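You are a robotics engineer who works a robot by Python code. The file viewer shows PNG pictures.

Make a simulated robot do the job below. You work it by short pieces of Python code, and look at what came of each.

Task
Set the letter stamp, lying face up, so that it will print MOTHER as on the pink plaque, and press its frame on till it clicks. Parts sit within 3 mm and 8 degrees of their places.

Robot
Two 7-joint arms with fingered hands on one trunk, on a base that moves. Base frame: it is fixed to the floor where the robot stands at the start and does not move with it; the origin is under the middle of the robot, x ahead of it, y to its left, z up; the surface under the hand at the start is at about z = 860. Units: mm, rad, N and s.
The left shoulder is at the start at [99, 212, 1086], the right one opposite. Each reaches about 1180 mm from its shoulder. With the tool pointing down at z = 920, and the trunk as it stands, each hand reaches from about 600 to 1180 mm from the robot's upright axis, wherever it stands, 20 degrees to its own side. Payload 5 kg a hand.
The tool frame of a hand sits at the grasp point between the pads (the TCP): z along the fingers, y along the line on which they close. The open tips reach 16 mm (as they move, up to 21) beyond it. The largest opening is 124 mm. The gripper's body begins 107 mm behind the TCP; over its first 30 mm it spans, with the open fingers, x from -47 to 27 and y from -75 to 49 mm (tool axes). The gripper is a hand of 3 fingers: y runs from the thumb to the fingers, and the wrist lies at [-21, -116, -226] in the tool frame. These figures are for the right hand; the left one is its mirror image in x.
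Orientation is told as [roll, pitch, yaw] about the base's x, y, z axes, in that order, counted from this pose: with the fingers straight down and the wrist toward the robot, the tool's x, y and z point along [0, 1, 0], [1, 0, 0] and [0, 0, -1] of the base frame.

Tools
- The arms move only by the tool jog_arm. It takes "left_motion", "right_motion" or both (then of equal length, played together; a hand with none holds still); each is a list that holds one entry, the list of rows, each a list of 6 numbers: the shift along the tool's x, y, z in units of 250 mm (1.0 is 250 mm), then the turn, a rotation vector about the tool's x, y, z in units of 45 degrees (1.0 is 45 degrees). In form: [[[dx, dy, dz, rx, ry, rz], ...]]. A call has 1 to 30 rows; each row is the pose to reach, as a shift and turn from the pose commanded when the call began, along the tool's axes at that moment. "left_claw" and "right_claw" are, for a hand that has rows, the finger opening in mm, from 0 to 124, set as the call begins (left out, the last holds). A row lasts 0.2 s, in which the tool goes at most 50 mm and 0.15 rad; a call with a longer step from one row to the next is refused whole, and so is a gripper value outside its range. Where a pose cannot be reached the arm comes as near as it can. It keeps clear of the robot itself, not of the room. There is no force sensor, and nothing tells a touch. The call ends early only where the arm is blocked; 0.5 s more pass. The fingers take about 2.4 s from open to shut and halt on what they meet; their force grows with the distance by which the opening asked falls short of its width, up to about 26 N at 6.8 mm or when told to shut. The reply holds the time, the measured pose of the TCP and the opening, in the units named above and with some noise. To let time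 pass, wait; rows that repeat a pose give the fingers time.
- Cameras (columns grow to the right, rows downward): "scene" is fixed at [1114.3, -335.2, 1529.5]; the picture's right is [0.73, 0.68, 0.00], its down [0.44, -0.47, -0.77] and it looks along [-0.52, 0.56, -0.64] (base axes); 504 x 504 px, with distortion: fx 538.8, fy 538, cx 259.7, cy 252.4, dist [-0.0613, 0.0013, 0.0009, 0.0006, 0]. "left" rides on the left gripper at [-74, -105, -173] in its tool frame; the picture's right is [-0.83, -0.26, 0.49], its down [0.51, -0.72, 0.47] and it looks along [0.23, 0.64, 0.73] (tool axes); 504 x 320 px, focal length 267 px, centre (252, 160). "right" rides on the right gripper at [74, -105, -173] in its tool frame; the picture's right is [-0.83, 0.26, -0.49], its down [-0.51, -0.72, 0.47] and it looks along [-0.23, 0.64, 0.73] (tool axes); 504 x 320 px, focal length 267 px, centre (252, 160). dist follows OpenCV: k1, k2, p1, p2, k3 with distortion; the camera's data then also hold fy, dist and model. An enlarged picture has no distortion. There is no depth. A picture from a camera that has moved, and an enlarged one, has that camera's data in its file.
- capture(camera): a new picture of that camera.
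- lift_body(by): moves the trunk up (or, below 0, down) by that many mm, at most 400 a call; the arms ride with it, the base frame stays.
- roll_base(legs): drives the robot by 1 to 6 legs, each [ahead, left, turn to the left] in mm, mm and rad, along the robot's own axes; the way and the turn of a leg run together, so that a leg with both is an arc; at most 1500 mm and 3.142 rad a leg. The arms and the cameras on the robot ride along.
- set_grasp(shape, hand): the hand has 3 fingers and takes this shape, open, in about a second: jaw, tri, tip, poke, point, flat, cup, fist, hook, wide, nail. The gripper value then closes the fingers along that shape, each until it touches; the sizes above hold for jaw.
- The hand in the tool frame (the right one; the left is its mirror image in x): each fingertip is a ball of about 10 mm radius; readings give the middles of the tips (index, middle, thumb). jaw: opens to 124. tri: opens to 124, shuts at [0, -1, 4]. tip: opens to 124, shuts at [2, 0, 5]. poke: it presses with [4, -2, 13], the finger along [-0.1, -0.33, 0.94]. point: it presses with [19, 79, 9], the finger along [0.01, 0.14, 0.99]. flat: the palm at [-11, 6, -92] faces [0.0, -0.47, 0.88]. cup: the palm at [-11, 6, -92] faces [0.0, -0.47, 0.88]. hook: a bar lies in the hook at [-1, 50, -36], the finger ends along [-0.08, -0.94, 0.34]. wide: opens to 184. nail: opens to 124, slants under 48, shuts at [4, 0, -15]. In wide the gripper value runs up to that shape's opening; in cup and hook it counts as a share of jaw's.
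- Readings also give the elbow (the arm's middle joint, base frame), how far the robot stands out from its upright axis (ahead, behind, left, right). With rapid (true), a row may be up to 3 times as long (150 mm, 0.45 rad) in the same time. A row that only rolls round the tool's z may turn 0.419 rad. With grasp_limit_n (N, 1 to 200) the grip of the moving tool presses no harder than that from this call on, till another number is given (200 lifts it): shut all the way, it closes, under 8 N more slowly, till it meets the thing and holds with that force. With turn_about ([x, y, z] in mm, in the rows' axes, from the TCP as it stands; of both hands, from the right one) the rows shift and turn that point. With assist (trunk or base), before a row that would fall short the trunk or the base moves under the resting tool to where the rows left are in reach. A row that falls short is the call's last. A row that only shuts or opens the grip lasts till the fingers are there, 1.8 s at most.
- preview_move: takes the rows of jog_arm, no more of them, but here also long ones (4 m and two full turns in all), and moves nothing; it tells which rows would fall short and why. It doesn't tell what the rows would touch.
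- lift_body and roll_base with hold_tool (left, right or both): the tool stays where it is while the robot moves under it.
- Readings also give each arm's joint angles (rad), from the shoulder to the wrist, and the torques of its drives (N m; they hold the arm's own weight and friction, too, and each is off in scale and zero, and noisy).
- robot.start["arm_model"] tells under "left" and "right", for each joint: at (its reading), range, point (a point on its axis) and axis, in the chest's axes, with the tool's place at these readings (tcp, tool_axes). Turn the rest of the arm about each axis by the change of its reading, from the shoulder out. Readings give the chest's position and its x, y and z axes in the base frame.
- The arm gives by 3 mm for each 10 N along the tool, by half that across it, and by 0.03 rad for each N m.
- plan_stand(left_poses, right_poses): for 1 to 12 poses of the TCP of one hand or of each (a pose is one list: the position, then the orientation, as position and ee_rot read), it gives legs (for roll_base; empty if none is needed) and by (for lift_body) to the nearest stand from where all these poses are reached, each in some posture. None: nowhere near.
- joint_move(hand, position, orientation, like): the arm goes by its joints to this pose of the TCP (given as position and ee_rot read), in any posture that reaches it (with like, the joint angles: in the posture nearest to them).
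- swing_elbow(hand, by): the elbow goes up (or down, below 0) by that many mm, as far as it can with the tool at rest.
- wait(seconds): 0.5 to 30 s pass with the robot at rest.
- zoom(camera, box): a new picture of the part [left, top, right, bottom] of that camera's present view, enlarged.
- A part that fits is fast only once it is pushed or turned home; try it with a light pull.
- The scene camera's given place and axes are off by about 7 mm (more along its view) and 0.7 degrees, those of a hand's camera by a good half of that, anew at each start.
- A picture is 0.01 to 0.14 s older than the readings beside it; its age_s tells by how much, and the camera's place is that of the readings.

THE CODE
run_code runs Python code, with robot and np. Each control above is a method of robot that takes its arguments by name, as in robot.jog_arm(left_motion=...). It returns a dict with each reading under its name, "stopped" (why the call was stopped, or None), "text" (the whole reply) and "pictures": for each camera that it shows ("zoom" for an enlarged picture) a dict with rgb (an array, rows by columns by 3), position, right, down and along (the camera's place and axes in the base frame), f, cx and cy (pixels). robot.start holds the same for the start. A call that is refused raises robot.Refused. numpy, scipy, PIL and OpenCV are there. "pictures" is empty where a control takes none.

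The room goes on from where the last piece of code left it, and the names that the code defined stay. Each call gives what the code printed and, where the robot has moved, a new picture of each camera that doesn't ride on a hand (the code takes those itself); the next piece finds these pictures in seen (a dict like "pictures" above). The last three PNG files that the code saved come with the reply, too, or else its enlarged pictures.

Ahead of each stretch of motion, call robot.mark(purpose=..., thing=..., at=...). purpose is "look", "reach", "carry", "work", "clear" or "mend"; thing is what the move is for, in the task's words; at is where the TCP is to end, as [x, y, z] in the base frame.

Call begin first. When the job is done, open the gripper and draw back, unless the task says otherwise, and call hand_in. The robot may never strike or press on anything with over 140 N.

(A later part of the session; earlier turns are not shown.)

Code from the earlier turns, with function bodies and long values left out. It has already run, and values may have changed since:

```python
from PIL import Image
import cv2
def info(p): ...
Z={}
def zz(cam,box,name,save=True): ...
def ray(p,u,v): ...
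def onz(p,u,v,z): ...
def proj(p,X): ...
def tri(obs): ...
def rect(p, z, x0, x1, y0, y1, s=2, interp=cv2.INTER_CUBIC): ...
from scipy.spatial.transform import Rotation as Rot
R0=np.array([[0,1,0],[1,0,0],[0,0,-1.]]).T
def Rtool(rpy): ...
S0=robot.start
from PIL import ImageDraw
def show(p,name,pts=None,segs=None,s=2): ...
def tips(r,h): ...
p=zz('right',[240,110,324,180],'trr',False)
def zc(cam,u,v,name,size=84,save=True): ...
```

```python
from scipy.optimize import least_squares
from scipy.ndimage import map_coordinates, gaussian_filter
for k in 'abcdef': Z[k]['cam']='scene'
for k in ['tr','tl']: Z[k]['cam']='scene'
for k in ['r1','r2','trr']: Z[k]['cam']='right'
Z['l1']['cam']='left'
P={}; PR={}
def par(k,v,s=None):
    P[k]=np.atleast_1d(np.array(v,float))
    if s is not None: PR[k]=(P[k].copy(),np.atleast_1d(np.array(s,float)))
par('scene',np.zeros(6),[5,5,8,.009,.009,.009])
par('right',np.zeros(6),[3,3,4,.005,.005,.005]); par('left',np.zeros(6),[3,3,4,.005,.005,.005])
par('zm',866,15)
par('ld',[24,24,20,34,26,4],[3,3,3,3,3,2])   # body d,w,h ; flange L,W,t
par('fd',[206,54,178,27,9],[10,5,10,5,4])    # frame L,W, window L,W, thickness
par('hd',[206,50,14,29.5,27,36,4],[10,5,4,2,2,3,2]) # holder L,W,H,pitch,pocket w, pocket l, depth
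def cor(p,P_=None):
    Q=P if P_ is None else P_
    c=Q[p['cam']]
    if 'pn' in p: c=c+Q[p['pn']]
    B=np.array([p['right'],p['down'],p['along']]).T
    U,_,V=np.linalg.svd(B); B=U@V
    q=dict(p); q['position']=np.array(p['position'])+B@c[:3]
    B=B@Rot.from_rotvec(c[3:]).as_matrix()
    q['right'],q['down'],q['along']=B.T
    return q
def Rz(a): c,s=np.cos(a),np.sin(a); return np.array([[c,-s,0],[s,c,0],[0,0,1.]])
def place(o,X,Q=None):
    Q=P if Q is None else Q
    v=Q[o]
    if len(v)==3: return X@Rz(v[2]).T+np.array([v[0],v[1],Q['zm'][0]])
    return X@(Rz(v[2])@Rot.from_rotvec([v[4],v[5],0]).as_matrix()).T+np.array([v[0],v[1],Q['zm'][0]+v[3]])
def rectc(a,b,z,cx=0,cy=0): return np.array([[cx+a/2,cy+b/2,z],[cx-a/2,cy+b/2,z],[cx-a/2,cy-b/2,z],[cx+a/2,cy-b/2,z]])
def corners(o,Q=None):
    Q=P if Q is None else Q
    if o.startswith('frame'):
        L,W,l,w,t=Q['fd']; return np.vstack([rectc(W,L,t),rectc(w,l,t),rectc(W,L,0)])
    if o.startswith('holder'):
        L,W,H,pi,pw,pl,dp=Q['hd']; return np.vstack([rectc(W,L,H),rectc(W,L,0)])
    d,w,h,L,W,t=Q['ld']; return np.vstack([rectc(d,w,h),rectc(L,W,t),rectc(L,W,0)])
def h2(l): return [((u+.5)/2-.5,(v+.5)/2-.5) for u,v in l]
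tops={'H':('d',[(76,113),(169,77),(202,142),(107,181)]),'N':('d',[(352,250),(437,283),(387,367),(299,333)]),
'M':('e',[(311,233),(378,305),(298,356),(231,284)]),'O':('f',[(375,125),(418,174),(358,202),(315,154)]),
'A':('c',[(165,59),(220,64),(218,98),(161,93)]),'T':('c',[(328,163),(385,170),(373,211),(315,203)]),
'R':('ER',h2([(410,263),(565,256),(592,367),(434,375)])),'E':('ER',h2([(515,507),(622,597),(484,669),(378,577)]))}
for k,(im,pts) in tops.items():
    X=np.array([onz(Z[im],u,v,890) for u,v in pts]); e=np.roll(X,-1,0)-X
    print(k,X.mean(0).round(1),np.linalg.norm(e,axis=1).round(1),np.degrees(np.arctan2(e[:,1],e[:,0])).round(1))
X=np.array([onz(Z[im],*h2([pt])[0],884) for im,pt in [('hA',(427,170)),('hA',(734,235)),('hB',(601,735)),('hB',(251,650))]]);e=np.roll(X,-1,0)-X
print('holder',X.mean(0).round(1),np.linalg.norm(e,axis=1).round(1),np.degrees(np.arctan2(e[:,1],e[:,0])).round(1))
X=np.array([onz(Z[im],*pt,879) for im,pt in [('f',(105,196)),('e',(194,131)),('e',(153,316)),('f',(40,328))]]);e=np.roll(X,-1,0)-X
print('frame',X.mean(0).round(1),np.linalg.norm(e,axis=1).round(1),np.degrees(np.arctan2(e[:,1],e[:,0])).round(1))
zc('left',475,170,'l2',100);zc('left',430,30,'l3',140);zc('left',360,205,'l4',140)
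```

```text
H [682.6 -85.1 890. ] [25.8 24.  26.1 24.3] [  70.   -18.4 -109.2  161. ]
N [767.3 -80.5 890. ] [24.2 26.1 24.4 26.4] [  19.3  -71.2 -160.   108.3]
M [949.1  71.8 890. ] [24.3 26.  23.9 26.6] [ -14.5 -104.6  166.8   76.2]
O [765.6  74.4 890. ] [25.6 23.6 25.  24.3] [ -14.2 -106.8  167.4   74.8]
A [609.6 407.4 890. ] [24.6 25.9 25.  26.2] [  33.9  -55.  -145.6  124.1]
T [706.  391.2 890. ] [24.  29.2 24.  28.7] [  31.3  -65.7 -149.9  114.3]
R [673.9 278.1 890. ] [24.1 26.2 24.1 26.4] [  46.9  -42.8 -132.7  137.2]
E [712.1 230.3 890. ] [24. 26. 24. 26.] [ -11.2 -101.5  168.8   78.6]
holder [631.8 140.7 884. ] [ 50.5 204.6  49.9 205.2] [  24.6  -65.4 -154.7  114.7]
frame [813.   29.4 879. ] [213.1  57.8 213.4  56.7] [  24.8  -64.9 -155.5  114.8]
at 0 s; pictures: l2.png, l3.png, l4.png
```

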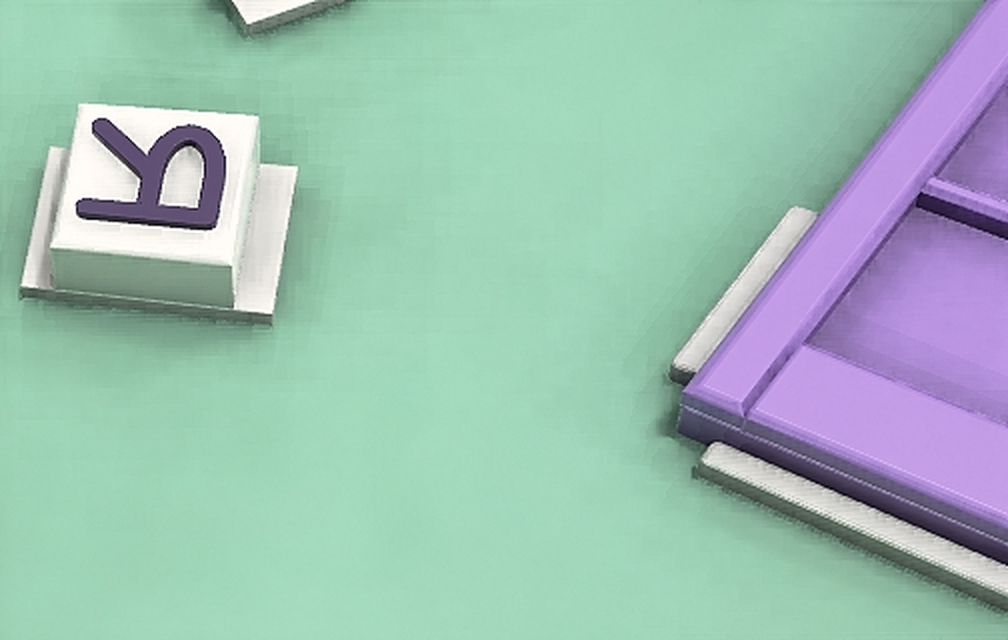

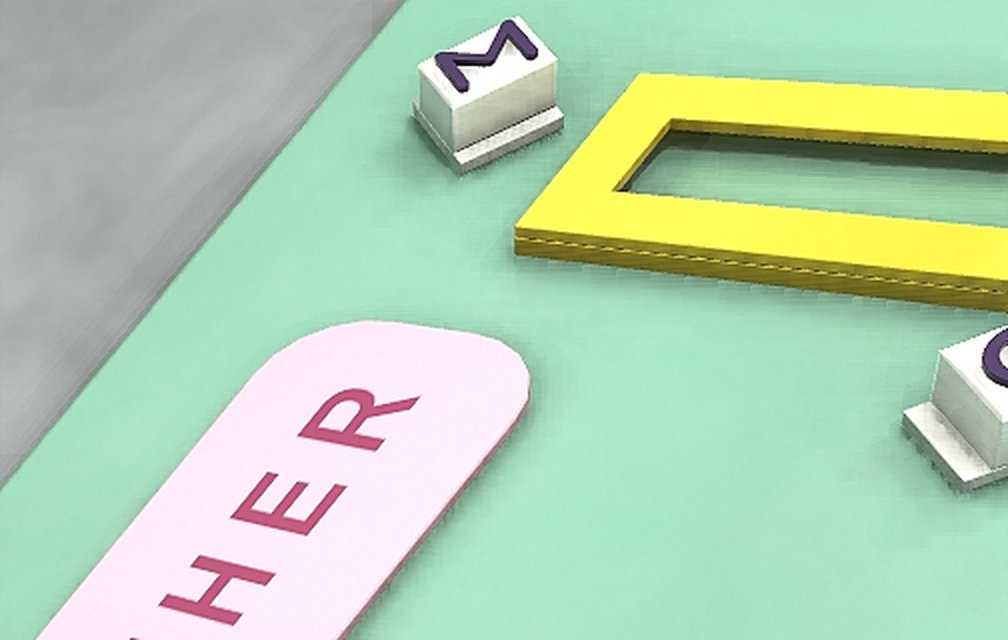

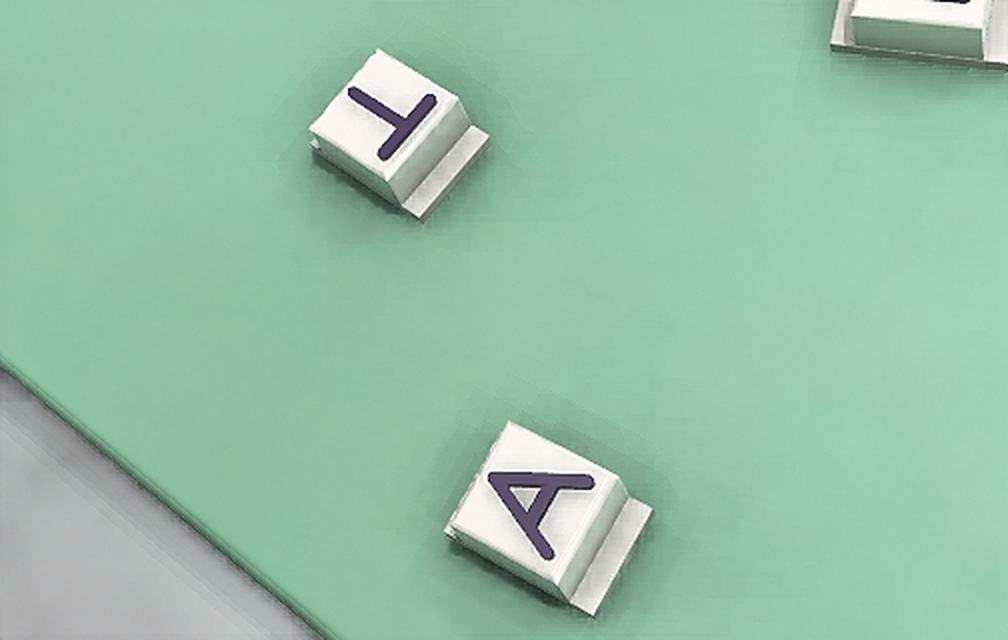

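```python
D=np.radians
for k,v in {'H':[682.6,-85.1,-18.4],'N':[767.3,-80.5,19.3],'M':[949.1,71.8,-14],'O':[765.6,74.4,74],'A':[609.6,407.4,34],'T':[706,391.2,-149],'R':[673.9,278.1,-133],'E':[712.1,230.3,-11.2],'holder':[631.8,140.7,24.7],'frame':[813,29.4,-65]}.items():
    par(k,[v[0],v[1],D(v[2])])
par('zm',869,15); PR['zm']=(np.array([866.]),np.array([15.]))
par('ld',[24,26,20,34,26,4],[3,3,3,3,3,2]); par('fd',[213,57,178,27,10],[10,5,10,5,4]); par('hd',[205,50,14,29.5,27,36,4],[10,5,4,2,2,3,2])
# manual corner observations (object, picture, points, candidate corner idx)
MO=[]
for k,(im,pts) in tops.items():
    if k!='T': MO.append((k,im,pts,range(4)))
MO+=[('T','c',[(373,211),(315,203)],range(4)),
('holder','hA',h2([(427,170),(734,235)]),range(4)),('holder','hB',h2([(601,735),(251,650)]),range(4)),('holder','l2',h2([(681,396)]),range(4)),
('frame','f',[(105,196),(40,328),(133,242),(105,304)],range(8)),('frame','e',[(194,131),(153,316),(122,162),(103,246)],range(8)),
('frame','r2',[(143,129),(275,130),(187,97),(246,99)],range(8)),('frame','r1',[(231,109),(330,127),(253,134),(301,142)],range(8)),
('frame','l3',h2([(640,73),(515,227),(671,118),(612,191)]),range(8)),
('R','l2',h2([(79,103),(260,116),(235,265),(51,249)]),range(4)),
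('T','l4',h2([(378,48),(459,97),(389,180),(309,129)]),range(4)),('A','l4',h2([(510,421),(623,479),(558,587),(447,526)]),range(4)),
('M','l3',h2([(519,16),(557,57),(453,109),(418,63)]),range(4)),
('M','r1',[(322,53),(346,74),(317,91),(291,69)],range(4)),('N','r2',[(363,69),(412,76),(404,118),(354,112)],range(4)),
('H','r2',[(303,210),(337,242),(297,282),(262,250)],range(4)),('E','l1',[(310,46),(332,77),(279,96),(260,64)],range(4))]
def assoc():
    out=[]
    for o,im,pts,cand in MO:
        cand=list(cand); uv=proj(cor(Z[im]),place(o,corners(o)))[cand]; pts=np.array(pts,float)
        best=None
        for j in range(len(cand)):
            sh=pts[0]-uv[j]; d=np.linalg.norm(pts[:,None]-(uv+sh)[None],axis=2); c=d.min(1).sum()+0.3*np.linalg.norm(sh)
            if best is None or c<best[0]: best=(c,[cand[i] for i in d.argmin(1)])
        out.append((o,im,pts,best[1]))
    return out
AS=assoc()
TR=tips(S0,'right');TL=tips(S0,'left')
BALL=[('tr',TR[0],h2([(718,630)])[0],8),('tr',TR[1],h2([(488,800)])[0],8),('tl',TL[0],h2([(731,789)])[0],4),('tl',TL[2],h2([(137,562)])[0],4),
('trr',TR[0],h2([(403,376)])[0],3),('trr',TR[1],h2([(583,494)])[0],3)]
def solve(keys,resf,loss='linear',verbose=False):
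    sz=[len(P[k]) for k in keys]; x0=np.concatenate([P[k] for k in keys])
    def unpack(x):
        Q=dict(P);i=0
        for k,n in zip(keys,sz): Q[k]=x[i:i+n]; i+=n
        return Q
    def f(x):
        Q=unpack(x); r=resf(Q)
        for k in keys:
            if k in PR: r.append((Q[k]-PR[k][0])/PR[k][1])
        return np.concatenate([np.ravel(a) for a in r])
    s=least_squares(f,x0,x_scale='jac',loss=loss,max_nfev=30)
    P.update({k:v.copy() for k,v in unpack(s.x).items()})
    C=np.linalg.pinv(s.jac.T@s.jac); sd=np.sqrt(np.diag(C)); i=0; SD={}
    for k,n in zip(keys,sz): SD[k]=sd[i:i+n]; i+=n
    if verbose:
        print('cost',s.cost,len(s.fun))
        for k in keys: print(k,P[k].round(3),'+-',SD[k].round(3))
    return SD
def res0(Q):
    r=[]
    for o,im,pts,idx in AS: r.append((proj(cor(Z[im],Q),place(o,corners(o,Q),Q)[idx])-pts)/1.5)
    for im,X,uv,s in BALL: r.append((proj(cor(Z[im],Q),X)[0]-uv)/s)
    return r
np.set_printoptions(suppress=True,linewidth=160)
OBJ=list('HNMOATRE')+['holder','frame']
solve(['scene','right','left','zm','ld','fd','hd']+OBJ,res0,'soft_l1',True)
for a,r in zip(AS+BALL,res0(P)): print(a[0],a[1] if isinstance(a[1],str) else '',np.round(r,1).ravel())
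```

```text
cost 32.034634049439724 223
scene [-0.703 10.311 -1.779  0.003 -0.003 -0.005] +- [2.221 2.091 2.659 0.003 0.003 0.003]
right [-4.756 -0.646 -1.84   0.    -0.005 -0.004] +- [1.797 1.159 2.321 0.004 0.006 0.003]
left [-0.48  -0.181  5.779 -0.004 -0.002 -0.001] +- [2.121 2.444 2.148 0.003 0.004 0.003]
zm [868.611] +- [3.028]
ld [24.121 25.919 20.134 34.    26.     4.   ] +- [0.196 0.203 2.049 3.    3.    2.   ]
fd [211.471  57.147 179.436  26.353  10.065] +- [1.206 0.537 1.06  0.435 2.067]
hd [204.556  50.064  13.88   29.5    27.     36.      4.   ] +- [1.041 0.518 2.08  2.    2.    3.    2.   ]
H [688.691 -93.387  -0.32 ] +- [1.365 1.027 0.012]
N [772.754 -88.478   0.339] +- [1.214 1.032 0.012]
M [952.447  64.081  -0.244] +- [1.364 1.674 0.011]
O [770.08   65.615   1.322] +- [1.171 1.365 0.017]
A [612.147 396.997   0.58 ] +- [1.65  2.348 0.015]
T [708.92  380.611  -2.723] +- [1.407 2.382 0.02 ]
R [677.283 268.33   -2.304] +- [1.343 1.883 0.011]
E [715.632 220.859  -0.196] +- [1.24  1.781 0.013]
holder [636.277 131.482   0.436] +- [1.403 1.429 0.003]
frame [817.879  20.785  -1.134] +- [1.175 1.322 0.003]
H d [-0.1  0.6  0.1 -0.6  0.1 -0.   0.2  0.3]
N d [-0.6 -0.2 -0.5  0.1 -0.2  0.1  0.6 -0.6]
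M e [-0.2  0.2 -0.   0.   0.2  0.3  0.5 -1. ]
O f [-0.2 -0.7  0.1  0.  -0.1  1.8  0.1 -0.4]
A c [ 0.6  0.  -0.   0.4 -1.5  0.2 -0.2 -0.3]
R ER [-0.4  0.5 -0.2  0.1  0.3 -0.3  0.1 -0.1]
E ER [-0.  -0.2  0.1  0.2 -0.   0.1 -0.2 -0.4]
T c [ 0.1  0.8  0.3 -1.9]
holder hA [ 0.4  0.1  0.1 -0.1]
holder hB [ 0.3  0.6 -0.2 -0.6]
holder l2 [0.4 0.1]
frame f [ 0.5 -0.5 -0.2  0.6  0.6  0.  -0.5  0.2]
frame e [ 0.4  0.3 -0.3 -0.7  0.3  0.4 -0.9  0.2]
frame r2 [ 0.2  0.1 -0.7 -0.1  0.3  0.6  0.2  0.1]
frame r1 [-1.  -0.5 -0.1 -0.2 -0.1 -0.  -0.7  0.1]
frame l3 [ 0.  -0.1 -0.1 -0.4 -0.2  0.  -0.1 -0.3]
R l2 [ 0.3  0.4 -0.1  0.3 -0.4 -0.   0.1 -0.7]
T l4 [-0.2  0.1  0.2 -0.1  0.2  0.   0.3 -0.1]
A l4 [-0.3  0.5 -1.4 -0.4  0.  -0.2  0.8  0.1]
M l3 [ 0.1  0.1 -0.   0.7 -0.1 -0.3  0.1  0.6]
M r1 [-0.9 -0.5  2.6  2.7  2.8  2.6 -0.1 -0.4]
N r2 [ 0.8  0.  -0.2 -0.5 -0.4 -0.9  0.2 -0.4]
H r2 [ 0.1 -0.7  1.3  1.6 -0.   2.4 -1.7 -1. ]
E l1 [-0.1 -0.5  0.   0.   0.2 -0.1 -0.5  0.1]
tr  [-0.1  1.5]
tr  [ 0.4 -0.2]
tl  [-0.1  0.1]
tl  [-0.2 -0.6]
trr  [-0.4  0.5]
trr  [ 0.2 -0.7]
at 0 s; pictures: none, as the robot has not moved
```

```python
def loop(c): return [(c[i],c[(i+1)%4]) for i in range(4)]
def edges(o,Q=None):
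    Q=P if Q is None else Q
    c=corners(o,Q)
    if o.startswith('frame'): E=loop(c[:4])+loop(c[4:8])+loop(c[8:])
    elif o.startswith('holder'):
        L,W,H,pi,pw,pl,dp=Q['hd']; E=loop(c[:4])+loop(c[4:])
        for i in range(6):
            cy=(i-2.5)*pi
            E+=loop(rectc(pl,pw,H-dp,0,cy))
    else:
        d,w,h,L,W,t=Q['ld']; cb=rectc(d,w,t)
        E=loop(c[:4])+[(c[i],cb[i]) for i in range(4)]+[loop(c[4:8])[i] for i in (1,3)]+loop(c[8:])
    return np.array(E)
def boxes(o):
    if o.startswith('frame'):
        L,W,l,w,t=P['fd']; return [([w/2,-L/2,0],[W/2,L/2,t]),([-W/2,-L/2,0],[-w/2,L/2,t]),([-W/2,l/2,0],[W/2,L/2,t]),([-W/2,-L/2,0],[W/2,-l/2,t])]
    if o.startswith('holder'):
        L,W,H,pi,pw,pl,dp=P['hd']
        b=[([-W/2,-L/2,0],[W/2,L/2,H-dp]),([pl/2,-L/2,0],[W/2,L/2,H]),([-W/2,-L/2,0],[-pl/2,L/2,H]),([-W/2,2.5*pi+pw/2,0],[W/2,L/2,H]),([-W/2,-L/2,0],[W/2,-2.5*pi-pw/2,H])]
        for i in range(5): b.append(([-W/2,(i-2.5)*pi+pw/2,0],[W/2,(i-1.5)*pi-pw/2,H]))
        return b
    d,w,h,L,W,t=P['ld']; return [([-d/2,-w/2,0],[d/2,w/2,h]),([-L/2,-W/2,0],[L/2,W/2,t])]
def tolocal(o,X):
    O=place(o,np.zeros((1,3)))[0]; B=place(o,np.eye(3))-O
    return (X-O)@B.T
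def visible(X,C,objs,eps=0.15):
    vis=np.ones(len(X),bool)
    for o in objs:
        A=tolocal(o,X); c=tolocal(o,C[None])[0]; d=c-A; d[np.abs(d)<1e-9]=1e-9
        for lo,hi in boxes(o):
            t1=(np.array(lo)+eps-A)/d; t2=(np.array(hi)-eps-A)/d
            tn=np.minimum(t1,t2).max(1); tf=np.maximum(t1,t2).min(1)
            vis&=~((tn<tf)&(tf>0)&(tn<1))
    return vis
def samples(o,p,objs,step=3.):
    E=edges(o); ii=[];tt=[]
    for i,(a,b) in enumerate(E):
        l=np.linalg.norm(b-a); n=int(np.clip(l/step,3,24))
        m=min(0.2,2.0/l); ii+=[i]*n; tt+=list(np.linspace(m,1-m,n))
    ii=np.array(ii);tt=np.array(tt)[:,None]
    X=place(o,E[ii,0]*(1-tt)+E[ii,1]*tt); q=cor(p)
    v=visible(X,q['position'],objs)&((X-q['position'])@q['along']>30)
    uv=proj(q,X); h,w=p['rgb'].shape[:2]
    v&=(uv[:,0]>6)&(uv[:,0]<w-7)&(uv[:,1]>6)&(uv[:,1]<h-7)
    if 'mask' in p:
        u=np.clip(uv.round().astype(int),0,[w-1,h-1]); v&=~p['mask'][u[:,1],u[:,0]]
    d=proj(q,X+ (place(o,E[ii,1])-place(o,E[ii,0]))*1e-3)-uv; d/=np.linalg.norm(d,axis=1)[:,None]
    return ii[v],tt[v],uv[v],np.stack([-d[v,1],d[v,0]],1),X[v]
def findedges(o,im,objs,rmm=1.2,thr=4.):
    p=Z[im]; ii,tt,uv,n,X=samples(o,p,objs)
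    if len(ii)==0: return None
    if 'g' not in p: p['g']=gaussian_filter(p['rgb'].astype(float),(0.8,0.8,0))
    ppm=p['f']/np.median((X-p['position'])@p['along']); r=max(2.5,rmm*ppm)
    s=np.arange(-r-1,r+1.01,0.25); tg=np.stack([n[:,1],-n[:,0]],1)
    prof=0
    for a in (-2,-1,0,1,2):
        pts=uv[:,None]+s[None,:,None]*n[:,None]+a*tg[:,None]
        prof=prof+np.stack([map_coordinates(p['g'][...,c],[pts[...,1],pts[...,0]],order=1,mode='nearest') for c in range(3)],-1)/5
    g=np.linalg.norm(prof[:,8:]-prof[:,:-8],axis=2)/2; ss=s[4:-4]
    j=(g*np.exp(-0.5*(ss/(r*1.0))**2)).argmax(1)
    for _ in range(6):
        k=np.arange(len(j)); jl=np.maximum(j-1,0); jr=np.minimum(j+1,len(ss)-1)
        j=np.where(g[k,jl]>g[k,j],jl,np.where(g[k,jr]>g[k,j],jr,j))
    ok=(j>0)&(j<len(ss)-1)&(g[k,j]>thr)
    if ok.sum()<4: return None
    return dict(o=o,im=im,ii=ii[ok],tt=tt[ok],uv=(uv+ss[j][:,None]*n)[ok],n=n[ok],sig=max(0.6,0.3*ppm),ppm=ppm)
def rese(Q,EO):
    r=[];cache={};ec={}
    for e in EO:
        if e['im'] not in cache: cache[e['im']]=cor(Z[e['im']],Q)
        if e['o'] not in ec: ec[e['o']]=edges(e['o'],Q)
        E=ec[e['o']]; X=place(e['o'],E[e['ii'],0]*(1-e['tt'])+E[e['ii'],1]*e['tt'],Q)
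        r.append(((proj(cache[e['im']],X)-e['uv'])*e['n']).sum(1)/e['sig'])
    return r
def overlay(im,objs,name=None,s=2):
    p=Z[im]; I=Image.fromarray(p['rgb']); I=I.resize((I.width*s,I.height*s),Image.LANCZOS); d=ImageDraw.Draw(I)
    for o in objs:
        ii,tt,uv,n,X=samples(o,p,objs,1.5)
        for u,v in (uv+.5)*s-.5: d.ellipse([u-1,v-1,u+1,v+1],fill=(255,0,0))
    I.save((name or im)+'.png'); return I
for im in ['hB','ER','l2']: overlay(im,OBJ)
```

```text
at 0 s; pictures: hB.png, ER.png, l2.png
```

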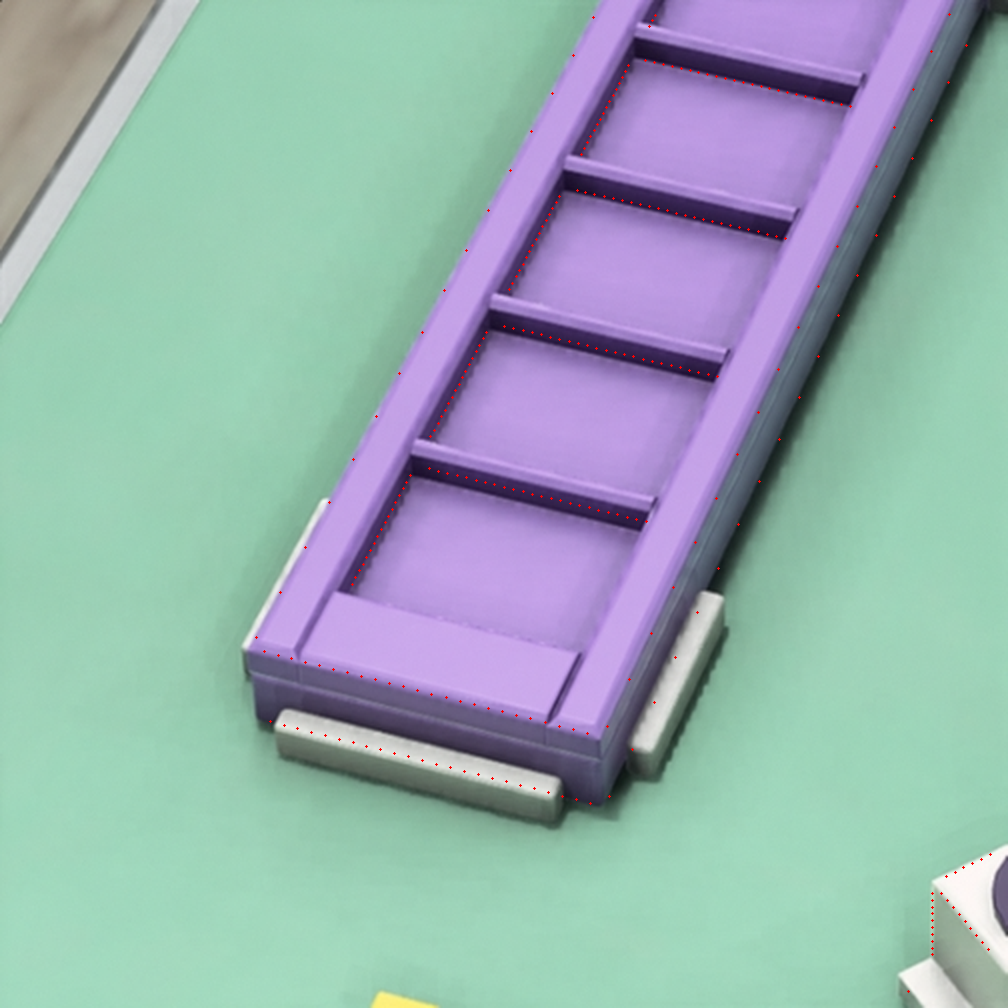

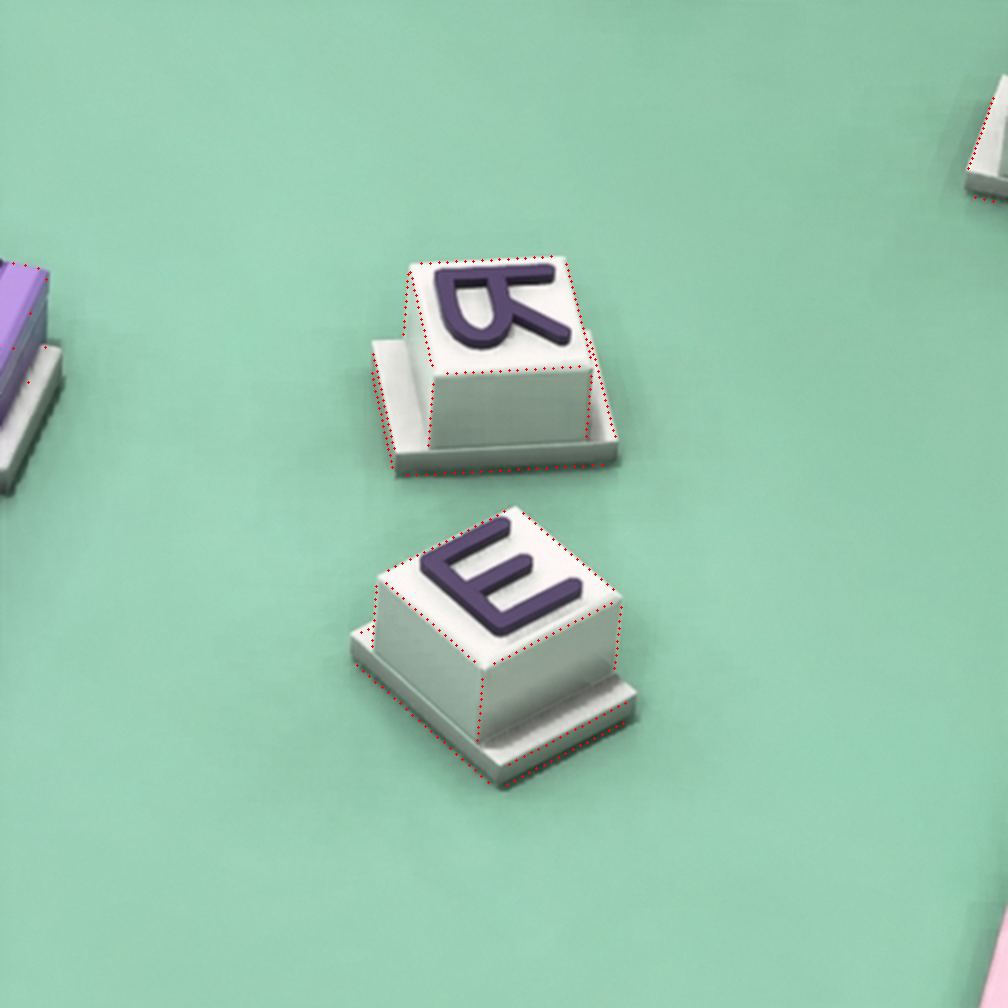

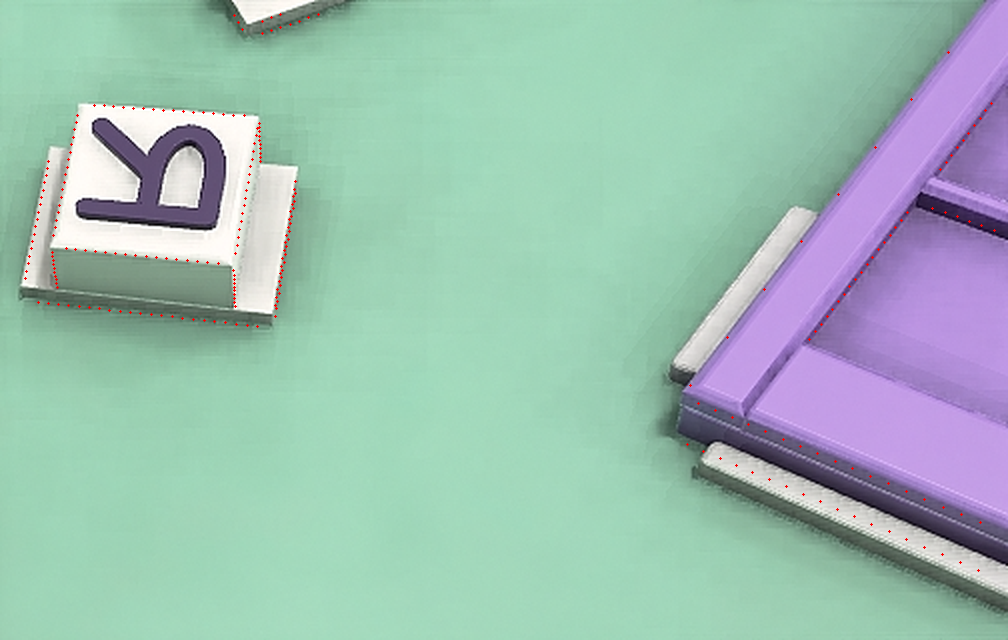

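```python
def edges(o,Q=None):
    Q=P if Q is None else Q
    c=corners(o,Q)
    if o.startswith('frame'): E=loop(c[:4])+loop(c[4:8])+loop(c[8:])
    elif o.startswith('holder'):
        L,W,H,pi,pw,pl,dp=Q['hd']; E=loop(rectc(W,L,H-0.4))
        for i in range(6):
            cy=(i-2.5)*pi
            E+=loop(rectc(pl,pw,H-dp,0,cy))
    else:
        d,w,h,L,W,t=Q['ld']; cb=rectc(d,w,t)
        E=loop(c[:4])+[(c[i],cb[i]) for i in range(4)]+loop(c[4:8])+loop(c[8:])
    return np.array(E)
P['hd']=np.array([205,50.3,14,30.4,28.8,35,4.2]); P['ld']=np.array([24,26,20,34,28,4.])
PR['hd']=(P['hd'].copy(),np.array([3,2,.7,1,1,1,.5])); PR['ld']=(P['ld'].copy(),np.array([1,1,1,1,1,.5]))
def zobj(cam,X,name,size=84,save=False):
    base=robot.capture(camera=cam)['pictures'][cam]; base['cam']=cam
    u,v=proj(cor(base),np.array(X,float))[0]
    return zc(cam,u,v,name,size,save)
for k in 'TAOM': zobj('scene',place(k,np.array([[0,0,10.]]))[0],'s'+k)
zobj('scene',place('H',np.array([[0,0,10.]]))[0],'sH')
zobj('right',place('H',np.array([[0,0,10.]]))[0],'rH');zobj('right',place('M',np.array([[0,0,10.]]))[0],'rM');zobj('right',place('O',np.array([[0,0,10.]]))[0],'rO')
zobj('left',place('T',np.array([[0,0,10.]]))[0],'lT');zobj('left',place('E',np.array([[0,0,10.]]))[0],'lE')
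IM0=['sT','sA','sO','sM','sH','rH','rM','rO','lT','lE','hA','hB','ER','l2','l3','l4','r1','r2','d','e','f']
def resball(Q): return [(proj(cor(Z[im],Q),X)[0]-uv)/s for im,X,uv,s in BALL]
for it,rm in enumerate([1.2,0.9,0.7]):
    EO0=[e for im in IM0 for o in OBJ for e in [findedges(o,im,OBJ,rm)] if e]
    for e in EO0: e['sig']*=2
    solve(['scene','right','left','zm','ld','fd','hd']+OBJ,lambda Q:rese(Q,EO0)+resball(Q),'soft_l1',it==2)
```

```text
cost 208.55719021279867 3343
scene [ 0.609  9.705 -2.637  0.002 -0.004 -0.005] +- [1.632 1.092 1.986 0.001 0.002 0.002]
right [-4.684  1.507 -1.732  0.007 -0.005 -0.006] +- [0.99  0.686 1.367 0.002 0.003 0.002]
left [-0.015 -2.393  4.834 -0.006 -0.004 -0.001] +- [1.559 2.157 1.317 0.001 0.002 0.002]
zm [869.645] +- [1.874]
ld [23.913 26.097 20.016 34.046 26.297  4.598] +- [0.113 0.121 0.127 0.157 0.135 0.094]
fd [211.93   57.067 180.089  26.584   9.754] +- [0.892 0.257 0.773 0.155 0.12 ]
hd [204.118  49.929  14.659  30.176  29.157  34.626   5.544] +- [0.883 0.248 0.273 0.131 0.871 0.348 0.449]
H [690.065 -93.637  -0.321] +- [0.886 0.656 0.005]
N [773.453 -88.788   0.334] +- [0.817 0.664 0.006]
M [952.989  64.404  -0.242] +- [1.013 1.203 0.005]
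O [771.044  65.516   1.308] +- [0.794 0.982 0.005]
A [613.202 396.114   0.584] +- [1.499 2.031 0.005]
T [709.602 380.313  -2.738] +- [1.218 2.05  0.005]
R [678.373 267.752  -2.307] +- [1.135 1.59  0.005]
E [716.311 220.609  -0.195] +- [0.992 1.449 0.006]
holder [637.614 130.554   0.436] +- [1.096 1.089 0.002]
frame [818.59   20.889  -1.134] +- [0.794 0.898 0.002]
at 0 s; pictures: 037_zoom.png, 039_zoom.png, 041_zoom.png
```

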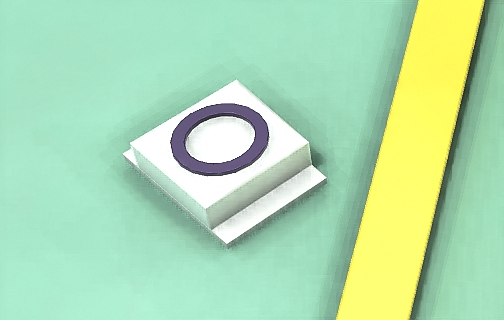

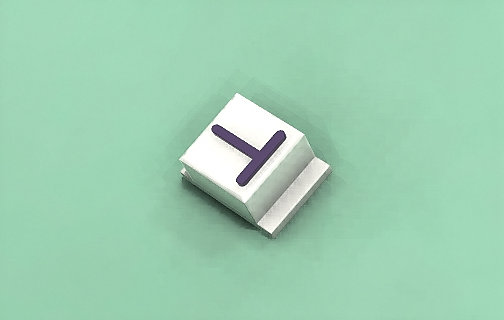

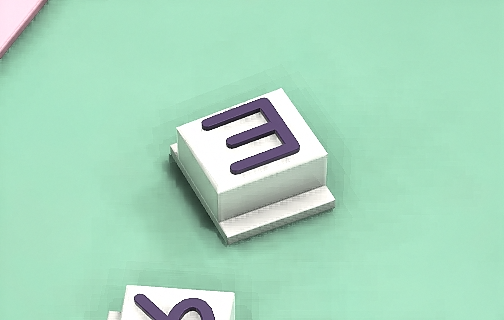

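```python
AM=S0['arm_model']
def fk(h,q,chest=None):
    m=AM[h]; T=np.eye(4); pts=[]
    for i in range(7):
        a=np.array(m['axis'][i]); a=a/np.linalg.norm(a); p=np.array(m['point'][i])
        pts.append(T[:3,:3]@p+T[:3,3])
        R=Rot.from_rotvec(a*(q[i]-m['at'][i])).as_matrix(); M=np.eye(4); M[:3,:3]=R; M[:3,3]=p-R@p; T=T@M
    ch=chest or S0; C=np.array(ch['chest axes']).T; c=np.array(ch['chest position'])
    return C@(T[:3,:3]@np.array(m['tcp'])+T[:3,3])+c, C@T[:3,:3]@np.array(m['tool_axes']).T, np.array(pts)@C.T+c
print(fk('right',S0['right_joint angles']))
def ik(h,pos,R,q0,chest=None,wm=0.0):
    rg=np.array(AM[h]['range']); mid=rg.mean(1); hw=(rg[:,1]-rg[:,0])/2
    def f(q):
        p,Rq,_=fk(h,q,chest)
        return np.concatenate([(p-pos),300*Rot.from_matrix(Rq@R.T).as_rotvec(),0.5*((q-mid)/hw)**5*wm,0.05*(q-q0)])
    s=least_squares(f,np.clip(q0,rg[:,0]+1e-3,rg[:,1]-1e-3),bounds=(rg[:,0],rg[:,1]),max_nfev=40)
    return s.x,np.linalg.norm(s.fun[:6]),np.min(np.minimum(s.x-rg[:,0],rg[:,1]-s.x))
def slot(i): return place('holder',np.array([[0,(i-2.5)*P['hd'][3],0]]))[0]
for i in range(6): print(i,slot(i).round(1))
for h in ['right','left']:
  for nm,X in [('s0',slot(0)),('s5',slot(5)),('M',P['M']),('E',P['E'])]:
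    out={}
    for sg in (1,-1):
        q=np.array(S0[h+'_joint angles'])
        for y in range(0,200,20):
            q,e,mg=ik(h,np.array([X[0],X[1],895]),Rtool([0,0,D(sg*y)]),q,wm=2)
            out[sg*y]='%.2f'%mg if e<2 else ' -- '
    print(h,nm,' '.join(f'{k}:{out[k]}' for k in sorted(out)))
```

```text
(array([ 732.6817623 , -170.62635571, 1196.45765035]), array([[ 0.00089471,  0.99997664, -0.00212992],
       [ 0.99999951, -0.00093816, -0.00051741],
       [-0.00053602, -0.00212937, -0.99997692]]), array([[  97.848     , -127.5       , 1087.7       ],
       [  97.848     , -211.2       , 1087.7       ],
       [ 211.85539003, -298.48781278, 1087.15718493],
       [ 493.18809322, -481.995848  , 1111.36634262],
       [ 554.37061967, -399.90952758, 1215.1877198 ],
       [ 617.39258363, -191.69065311, 1422.27508504],
       [ 650.42461093, -191.74335939, 1378.20518034]]))
0 [669.5  62.2 869.6]
1 [656.7  89.5 869.6]
2 [644.  116.9 869.6]
3 [631.2 144.2 869.6]
4 [618.5 171.6 869.6]
5 [605.7 198.9 869.6]
right s0 -180: --  -160: --  -140: --  -120:0.00 -100:0.00 -80:0.17 -60:0.28 -40:0.32 -20:0.39 0:0.30 20:0.40 40:0.44 60:0.51 80:0.61 100:0.73 120:0.62 140:0.49 160:0.37 180:0.26
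right s5 -180: --  -160: --  -140: --  -120: --  -100:0.00 -80:0.07 -60:0.27 -40:0.30 -20:0.36 0:0.40 20:0.46 40:0.46 60:0.51 80:0.59 100:0.71 120:0.68 140:0.57 160:0.44 180:0.31
right M -180: --  -160: --  -140: --  -120: --  -100: --  -80:0.20 -60:0.34 -40:0.45 -20:0.46 0:0.55 20:0.69 40:0.71 60:0.67 80:0.59 100:0.43 120: --  140: --  160: --  180: -- 
right E -180: --  -160: --  -140: --  -120: --  -100:0.10 -80:0.16 -60:0.24 -40:0.33 -20:0.41 0:0.50 20:0.62 40:0.67 60:0.68 80:0.66 100:0.62 120:0.55 140:0.47 160:0.31 180:0.16
left s0 -180:0.24 -160:0.33 -140:0.45 -120:0.57 -100:0.67 -80:0.56 -60:0.45 -40:0.36 -20:0.31 0:0.29 20:0.33 40:0.31 60:0.26 80:0.21 100:0.00 120:0.00 140: --  160: --  180: -- 
left s5 -180:0.22 -160:0.31 -140:0.41 -120:0.53 -100:0.51 -80:0.41 -60:0.31 -40:0.21 -20:0.13 0:0.09 20:0.10 40:0.14 60:0.19 80:0.17 100:0.00 120: --  140: --  160: --  180: -- 
left M -180: --  -160: --  -140: --  -120: --  -100:0.46 -80:0.65 -60:0.80 -40:0.85 -20:0.79 0:0.60 20:0.51 40:0.47 60:0.37 80:0.27 100:0.14 120: --  140: --  160: --  180: -- 
left E -180:0.15 -160:0.22 -140:0.33 -120:0.45 -100:0.59 -80:0.73 -60:0.61 -40:0.50 -20:0.42 0:0.37 20:0.37 40:0.33 60:0.25 80:0.20 100:0.19 120:0.00 140: --  160: --  180: --
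at 0 s; pictures: none, as the robot has not moved
```

```python
overlay('sT',OBJ)
LAST=dict(S0)
CMD={h:(np.array(S0[h+'_position'],float),0.0) for h in ('left','right')}   # position, yaw (tool pointing down)
def ss(x): x=np.clip(x,0,1); return x*x*(3-2*x)
def timed(pos,yaw,v=40.,w=0.135,ramp=3,n=None,nmax=30):
    c=np.concatenate([[0],np.cumsum(np.maximum(np.linalg.norm(np.diff(pos,axis=0),axis=1)/v,np.abs(np.diff(yaw))/w)+1e-9)])
    def prof(N):
        k=np.arange(N); return np.minimum(1,np.minimum((k+1)/ramp,(N-k)/ramp))
    N=n or next(N for N in range(1,200) if prof(N).sum()>=c[-1])
    t=np.cumsum(prof(N)); t=t/t[-1]*c[-1]
    return [(np.array([np.interp(x,c,pos[:,i]) for i in range(3)]),np.interp(x,c,yaw)) for x in t]
def line(a,b,**k):
    s=np.linspace(0,1,200); return timed(a[0]+(b[0]-a[0])*s[:,None],a[1]+(b[1]-a[1])*s,**k)
def arc(a,b,ztop,lead=0.12,tail=0.08,up=0.3,dn=0.3,**k):
    s=np.linspace(0,1,600); m=ss((s-lead)/(1-lead-tail))
    pos=a[0]+(b[0]-a[0])*m[:,None]
    eo=lambda x:np.sin(np.clip(x,0,1)*np.pi/2)
    pos[:,2]=ztop+(a[0][2]-ztop)*(1-eo(s/up))+(b[0][2]-ztop)*(1-eo((1-s)/dn))
    return timed(pos,a[1]+(b[1]-a[1])*m,**k)
def torows(h,path,frm=None):
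    p0,y0=frm or CMD[h]; R=Rtool([0,0,y0])
    return [[*(R.T@(p-p0)/250),0.,0.,float(-(y-y0)/(np.pi/4))] for p,y in path]
def report(r,hs=('left','right')):
    global LAST; LAST=r
    for h in hs:
        print(h,'pos',r[h+'_position'],'err',(np.array(r[h+'_position'])-CMD[h][0]).round(1),'rot',r[h+'_ee_rot'],'cmd yaw %.3f'%CMD[h][1],'grip',r[h+'_grip_width'],'tips',r[h+'_fingertips'])
        print('   q',r[h+'_joint angles'],'tau',r[h+'_joint torques'])
    print('t',r['clock'],'stopped',r['stopped'],'chest',r['chest position'])
def go(paths,claws={},**kw):
    a={}
    for h,path in paths.items(): a[h+'_motion']=[[[float(x) for x in row] for row in torows(h,path)]]
    for h,c in claws.items(): a[h+'_claw']=float(c)
    r=robot.jog_arm(**a,**kw)
    for h,path in paths.items(): CMD[h]=(path[-1][0].copy(),path[-1][1])
    report(r,list(paths)); return r
def prev(h,poses):
    r=robot.preview_move(**{h+'_motion':[[[float(x) for x in row] for row in torows(h,poses)]]}); print(r['text'])
A3=lambda xy,z:np.array([xy[0],xy[1],z],float)
yH=P['holder'][2]
def seq(lst):
    out=[];y=CMD_y=0
    for p,yy in lst:
        n=int(np.ceil(abs(yy-y)/1.4)) or 1
        p0=out[-1][0] if out else p
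        for i in range(1,n+1): out.append((p0+(p-p0)*i/n,y+(yy-y)*i/n))
        y=yy
    return out
prev('left',seq([(A3(P['T'],893),D(23)),(A3(slot(2),903),yH-np.pi),(A3(P['R'],893),D(-132)),(A3(slot(5),903),yH),(A3(P['E'],893),D(-11)),(A3(slot(4),903),yH)]))
prev('right',seq([(A3(P['H'],893),D(-18)),(A3(slot(3),903),yH),(A3(P['M'],893),D(-14)),(A3(slot(0),903),yH),(A3(P['O'],893),D(75)),(A3(slot(1),903),yH),(A3(P['frame'],888),D(115)),(A3(P['holder'],895),yH)]))
```

```text
every row is in reach
left fingertips at the last pose, as now bent (base frame): [[686.0, 194.0, 899.0], [676.0, 216.0, 898.0], [553.0, 141.0, 901.0]]
every row is in reach
right fingertips at the last pose, as now bent (base frame): [[698.0, 169.0, 892.0], [710.0, 146.0, 891.0], [572.0, 100.0, 894.0]]
at 0 s; pictures: scene, sT.png
```

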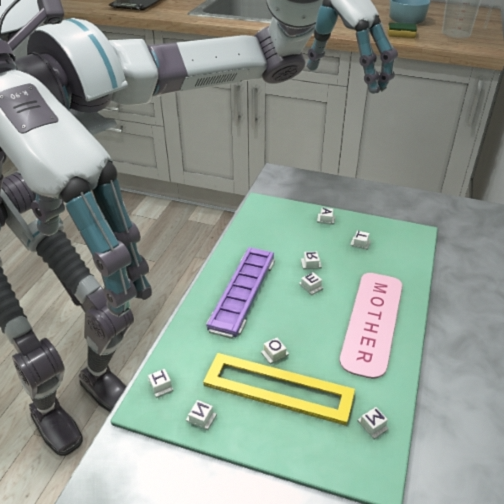

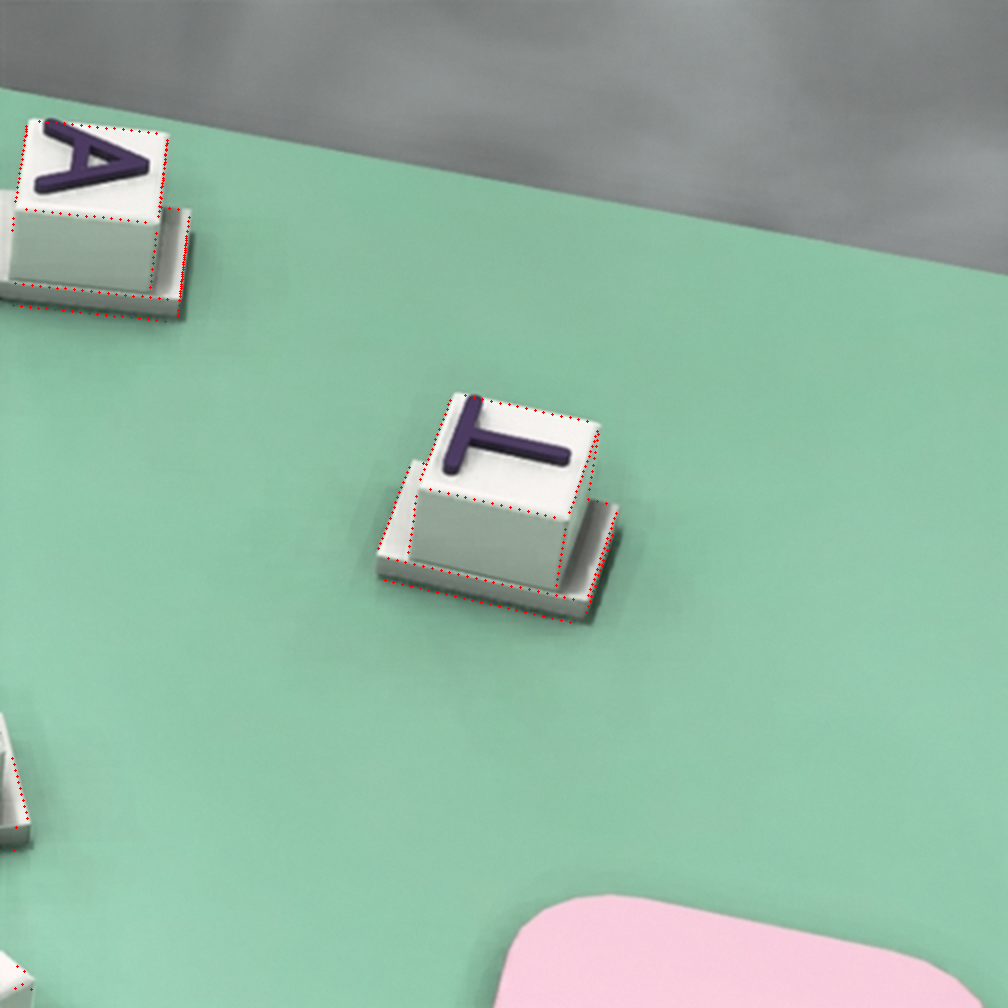

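```python
yT=P['T'][2]+np.pi
robot.mark(purpose='reach',thing='letter T',at=[float(P['T'][0]),float(P['T'][1]),893.])
r=robot.set_grasp(shape='tip',hand='left'); report(r,['left'])
a=CMD['left']; b=(A3(P['T'],930),yT)
def swoop(a,b,**k):
    s=np.linspace(0,1,400); m=1-(1-s)**2
    pos=a[0]+(b[0]-a[0])*m[:,None]; pos[:,2]=a[0][2]+(b[0][2]-a[0][2])*s
    return timed(pos,a[1]+(b[1]-a[1])*m,**k)
r=go({'left':swoop(a,b,v=32)},{'left':42})
def cap(cam,name,save=True):
    p=robot.capture(camera=cam)['pictures'][cam]; p['cam']=cam; Z[name]=p
    if save: show(p,name)
    return p
cap('left','L1',False); overlay('L1',OBJ)
p=zobj('scene',A3(P['T'],915),'S1',100); show(cor(p),'S1',tips(r,'left'))
```

```text
left pos [577.0, 460.2, 1148.4] err [-0.1 -0.1  0. ] rot [-0.001, 0.0, 0.0] cmd yaw 0.000 grip 118.9 tips [[-1.4, 66.7, 3.3], [12.6, -3.5, -50.5], [0.1, -72.7, 1.7]]
   q [1.646, 1.3, -0.178, 2.061, 1.438, -1.866, 0.545] tau [18.7, 15.68, 12.52, -4.24, -0.45, 1.53, 0.27]
t 0.9 stopped None chest [81.7, 0.5, 1099.5]
left pos [709.7, 380.2, 929.9] err [ 0.1 -0.1 -0.1] rot [-0.002, 0.001, 0.402] cmd yaw 0.404 grip 41.8 tips [[-0.4, 30.1, 4.9], [13.5, -4.5, -57.1], [-0.1, -31.5, 3.3]]
   q [1.566, 1.112, -0.632, 2.1, 0.892, -1.735, 1.061] tau [26.28, 13.43, 16.18, 0.12, -0.95, 1.12, 0.36]
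t 3.6 stopped None chest [81.6, 0.5, 1099.1]
at 4 s; pictures: scene, L1.png, S1.png
```

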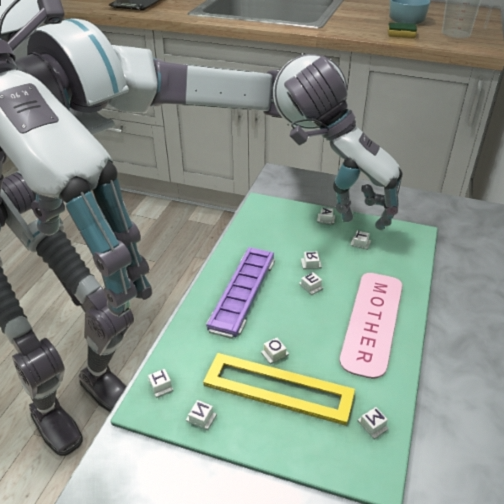

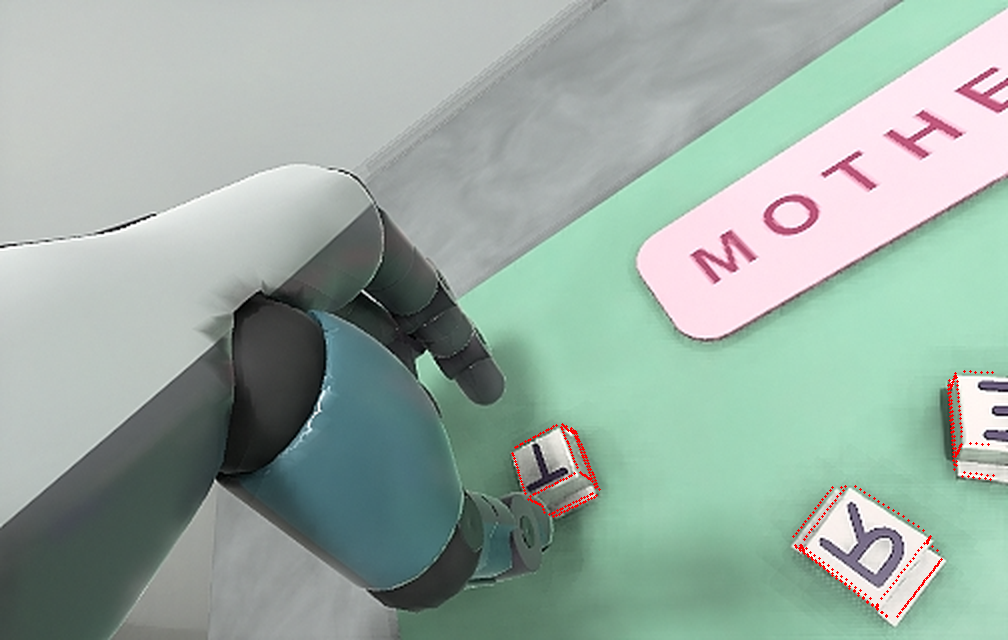

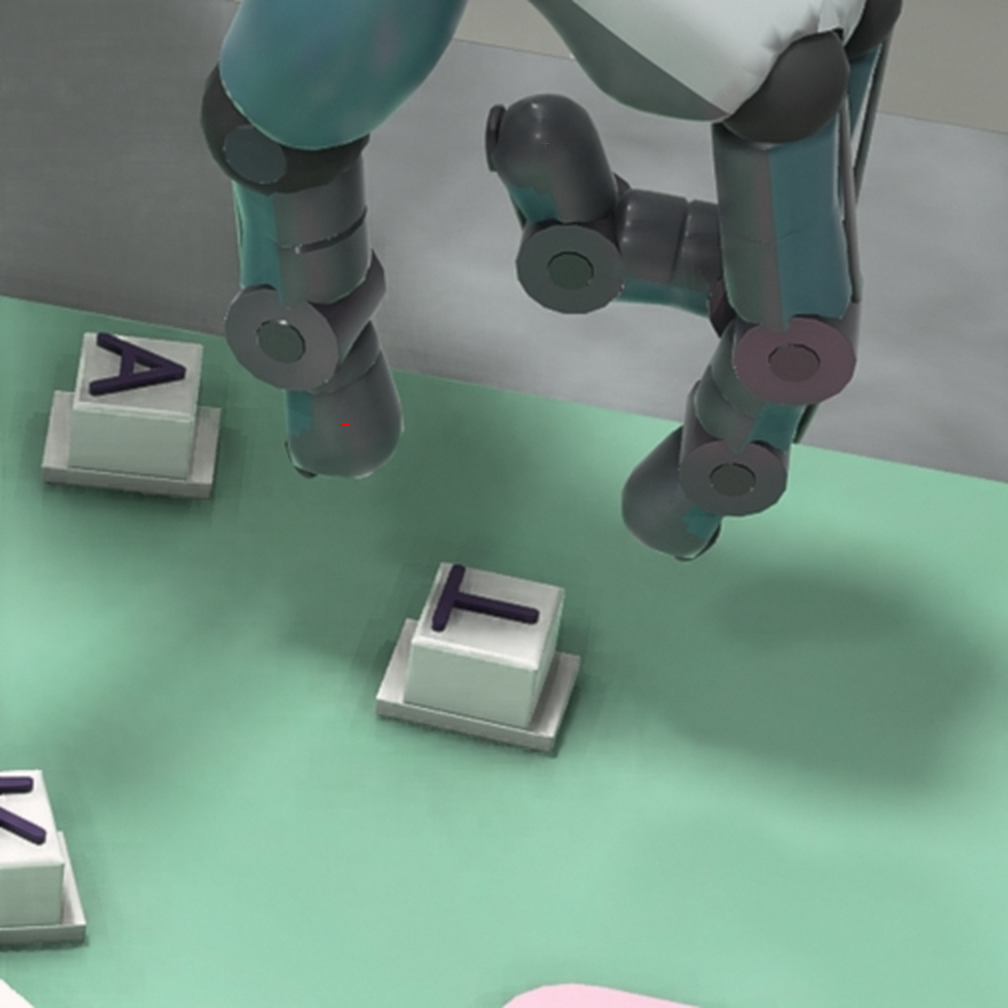

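```python
def circ(im,X,rad=10,name=None,objs=()):
    p=Z[im]; q=cor(p); I=overlay(im,objs,name); d=ImageDraw.Draw(I)
    for x in X:
        v=x-q['position']; v/=np.linalg.norm(v); a=np.cross(v,[0,0,1]); a/=np.linalg.norm(a); b=np.cross(v,a)
        t=np.linspace(0,2*np.pi,40)[:,None]
        for u,w in (proj(q,x+rad*(np.cos(t)*a+np.sin(t)*b))+.5)*2-.5: d.ellipse([u-1,w-1,u+1,w+1],fill=(255,255,0))
    I.save((name or im)+'.png')
tp=tips(LAST,'left'); TP1=tp
zobj('left',A3(P['T'],905),'L1T',170); circ('L1T',tp[[0,2]],objs=OBJ)
zobj('left',A3(P['R'],880),'L1R',120); overlay('L1R',OBJ)
circ('S1',tp[[0,2]],objs=OBJ)
```

```text
at 4 s; pictures: L1T.png, L1R.png, S1.png
```

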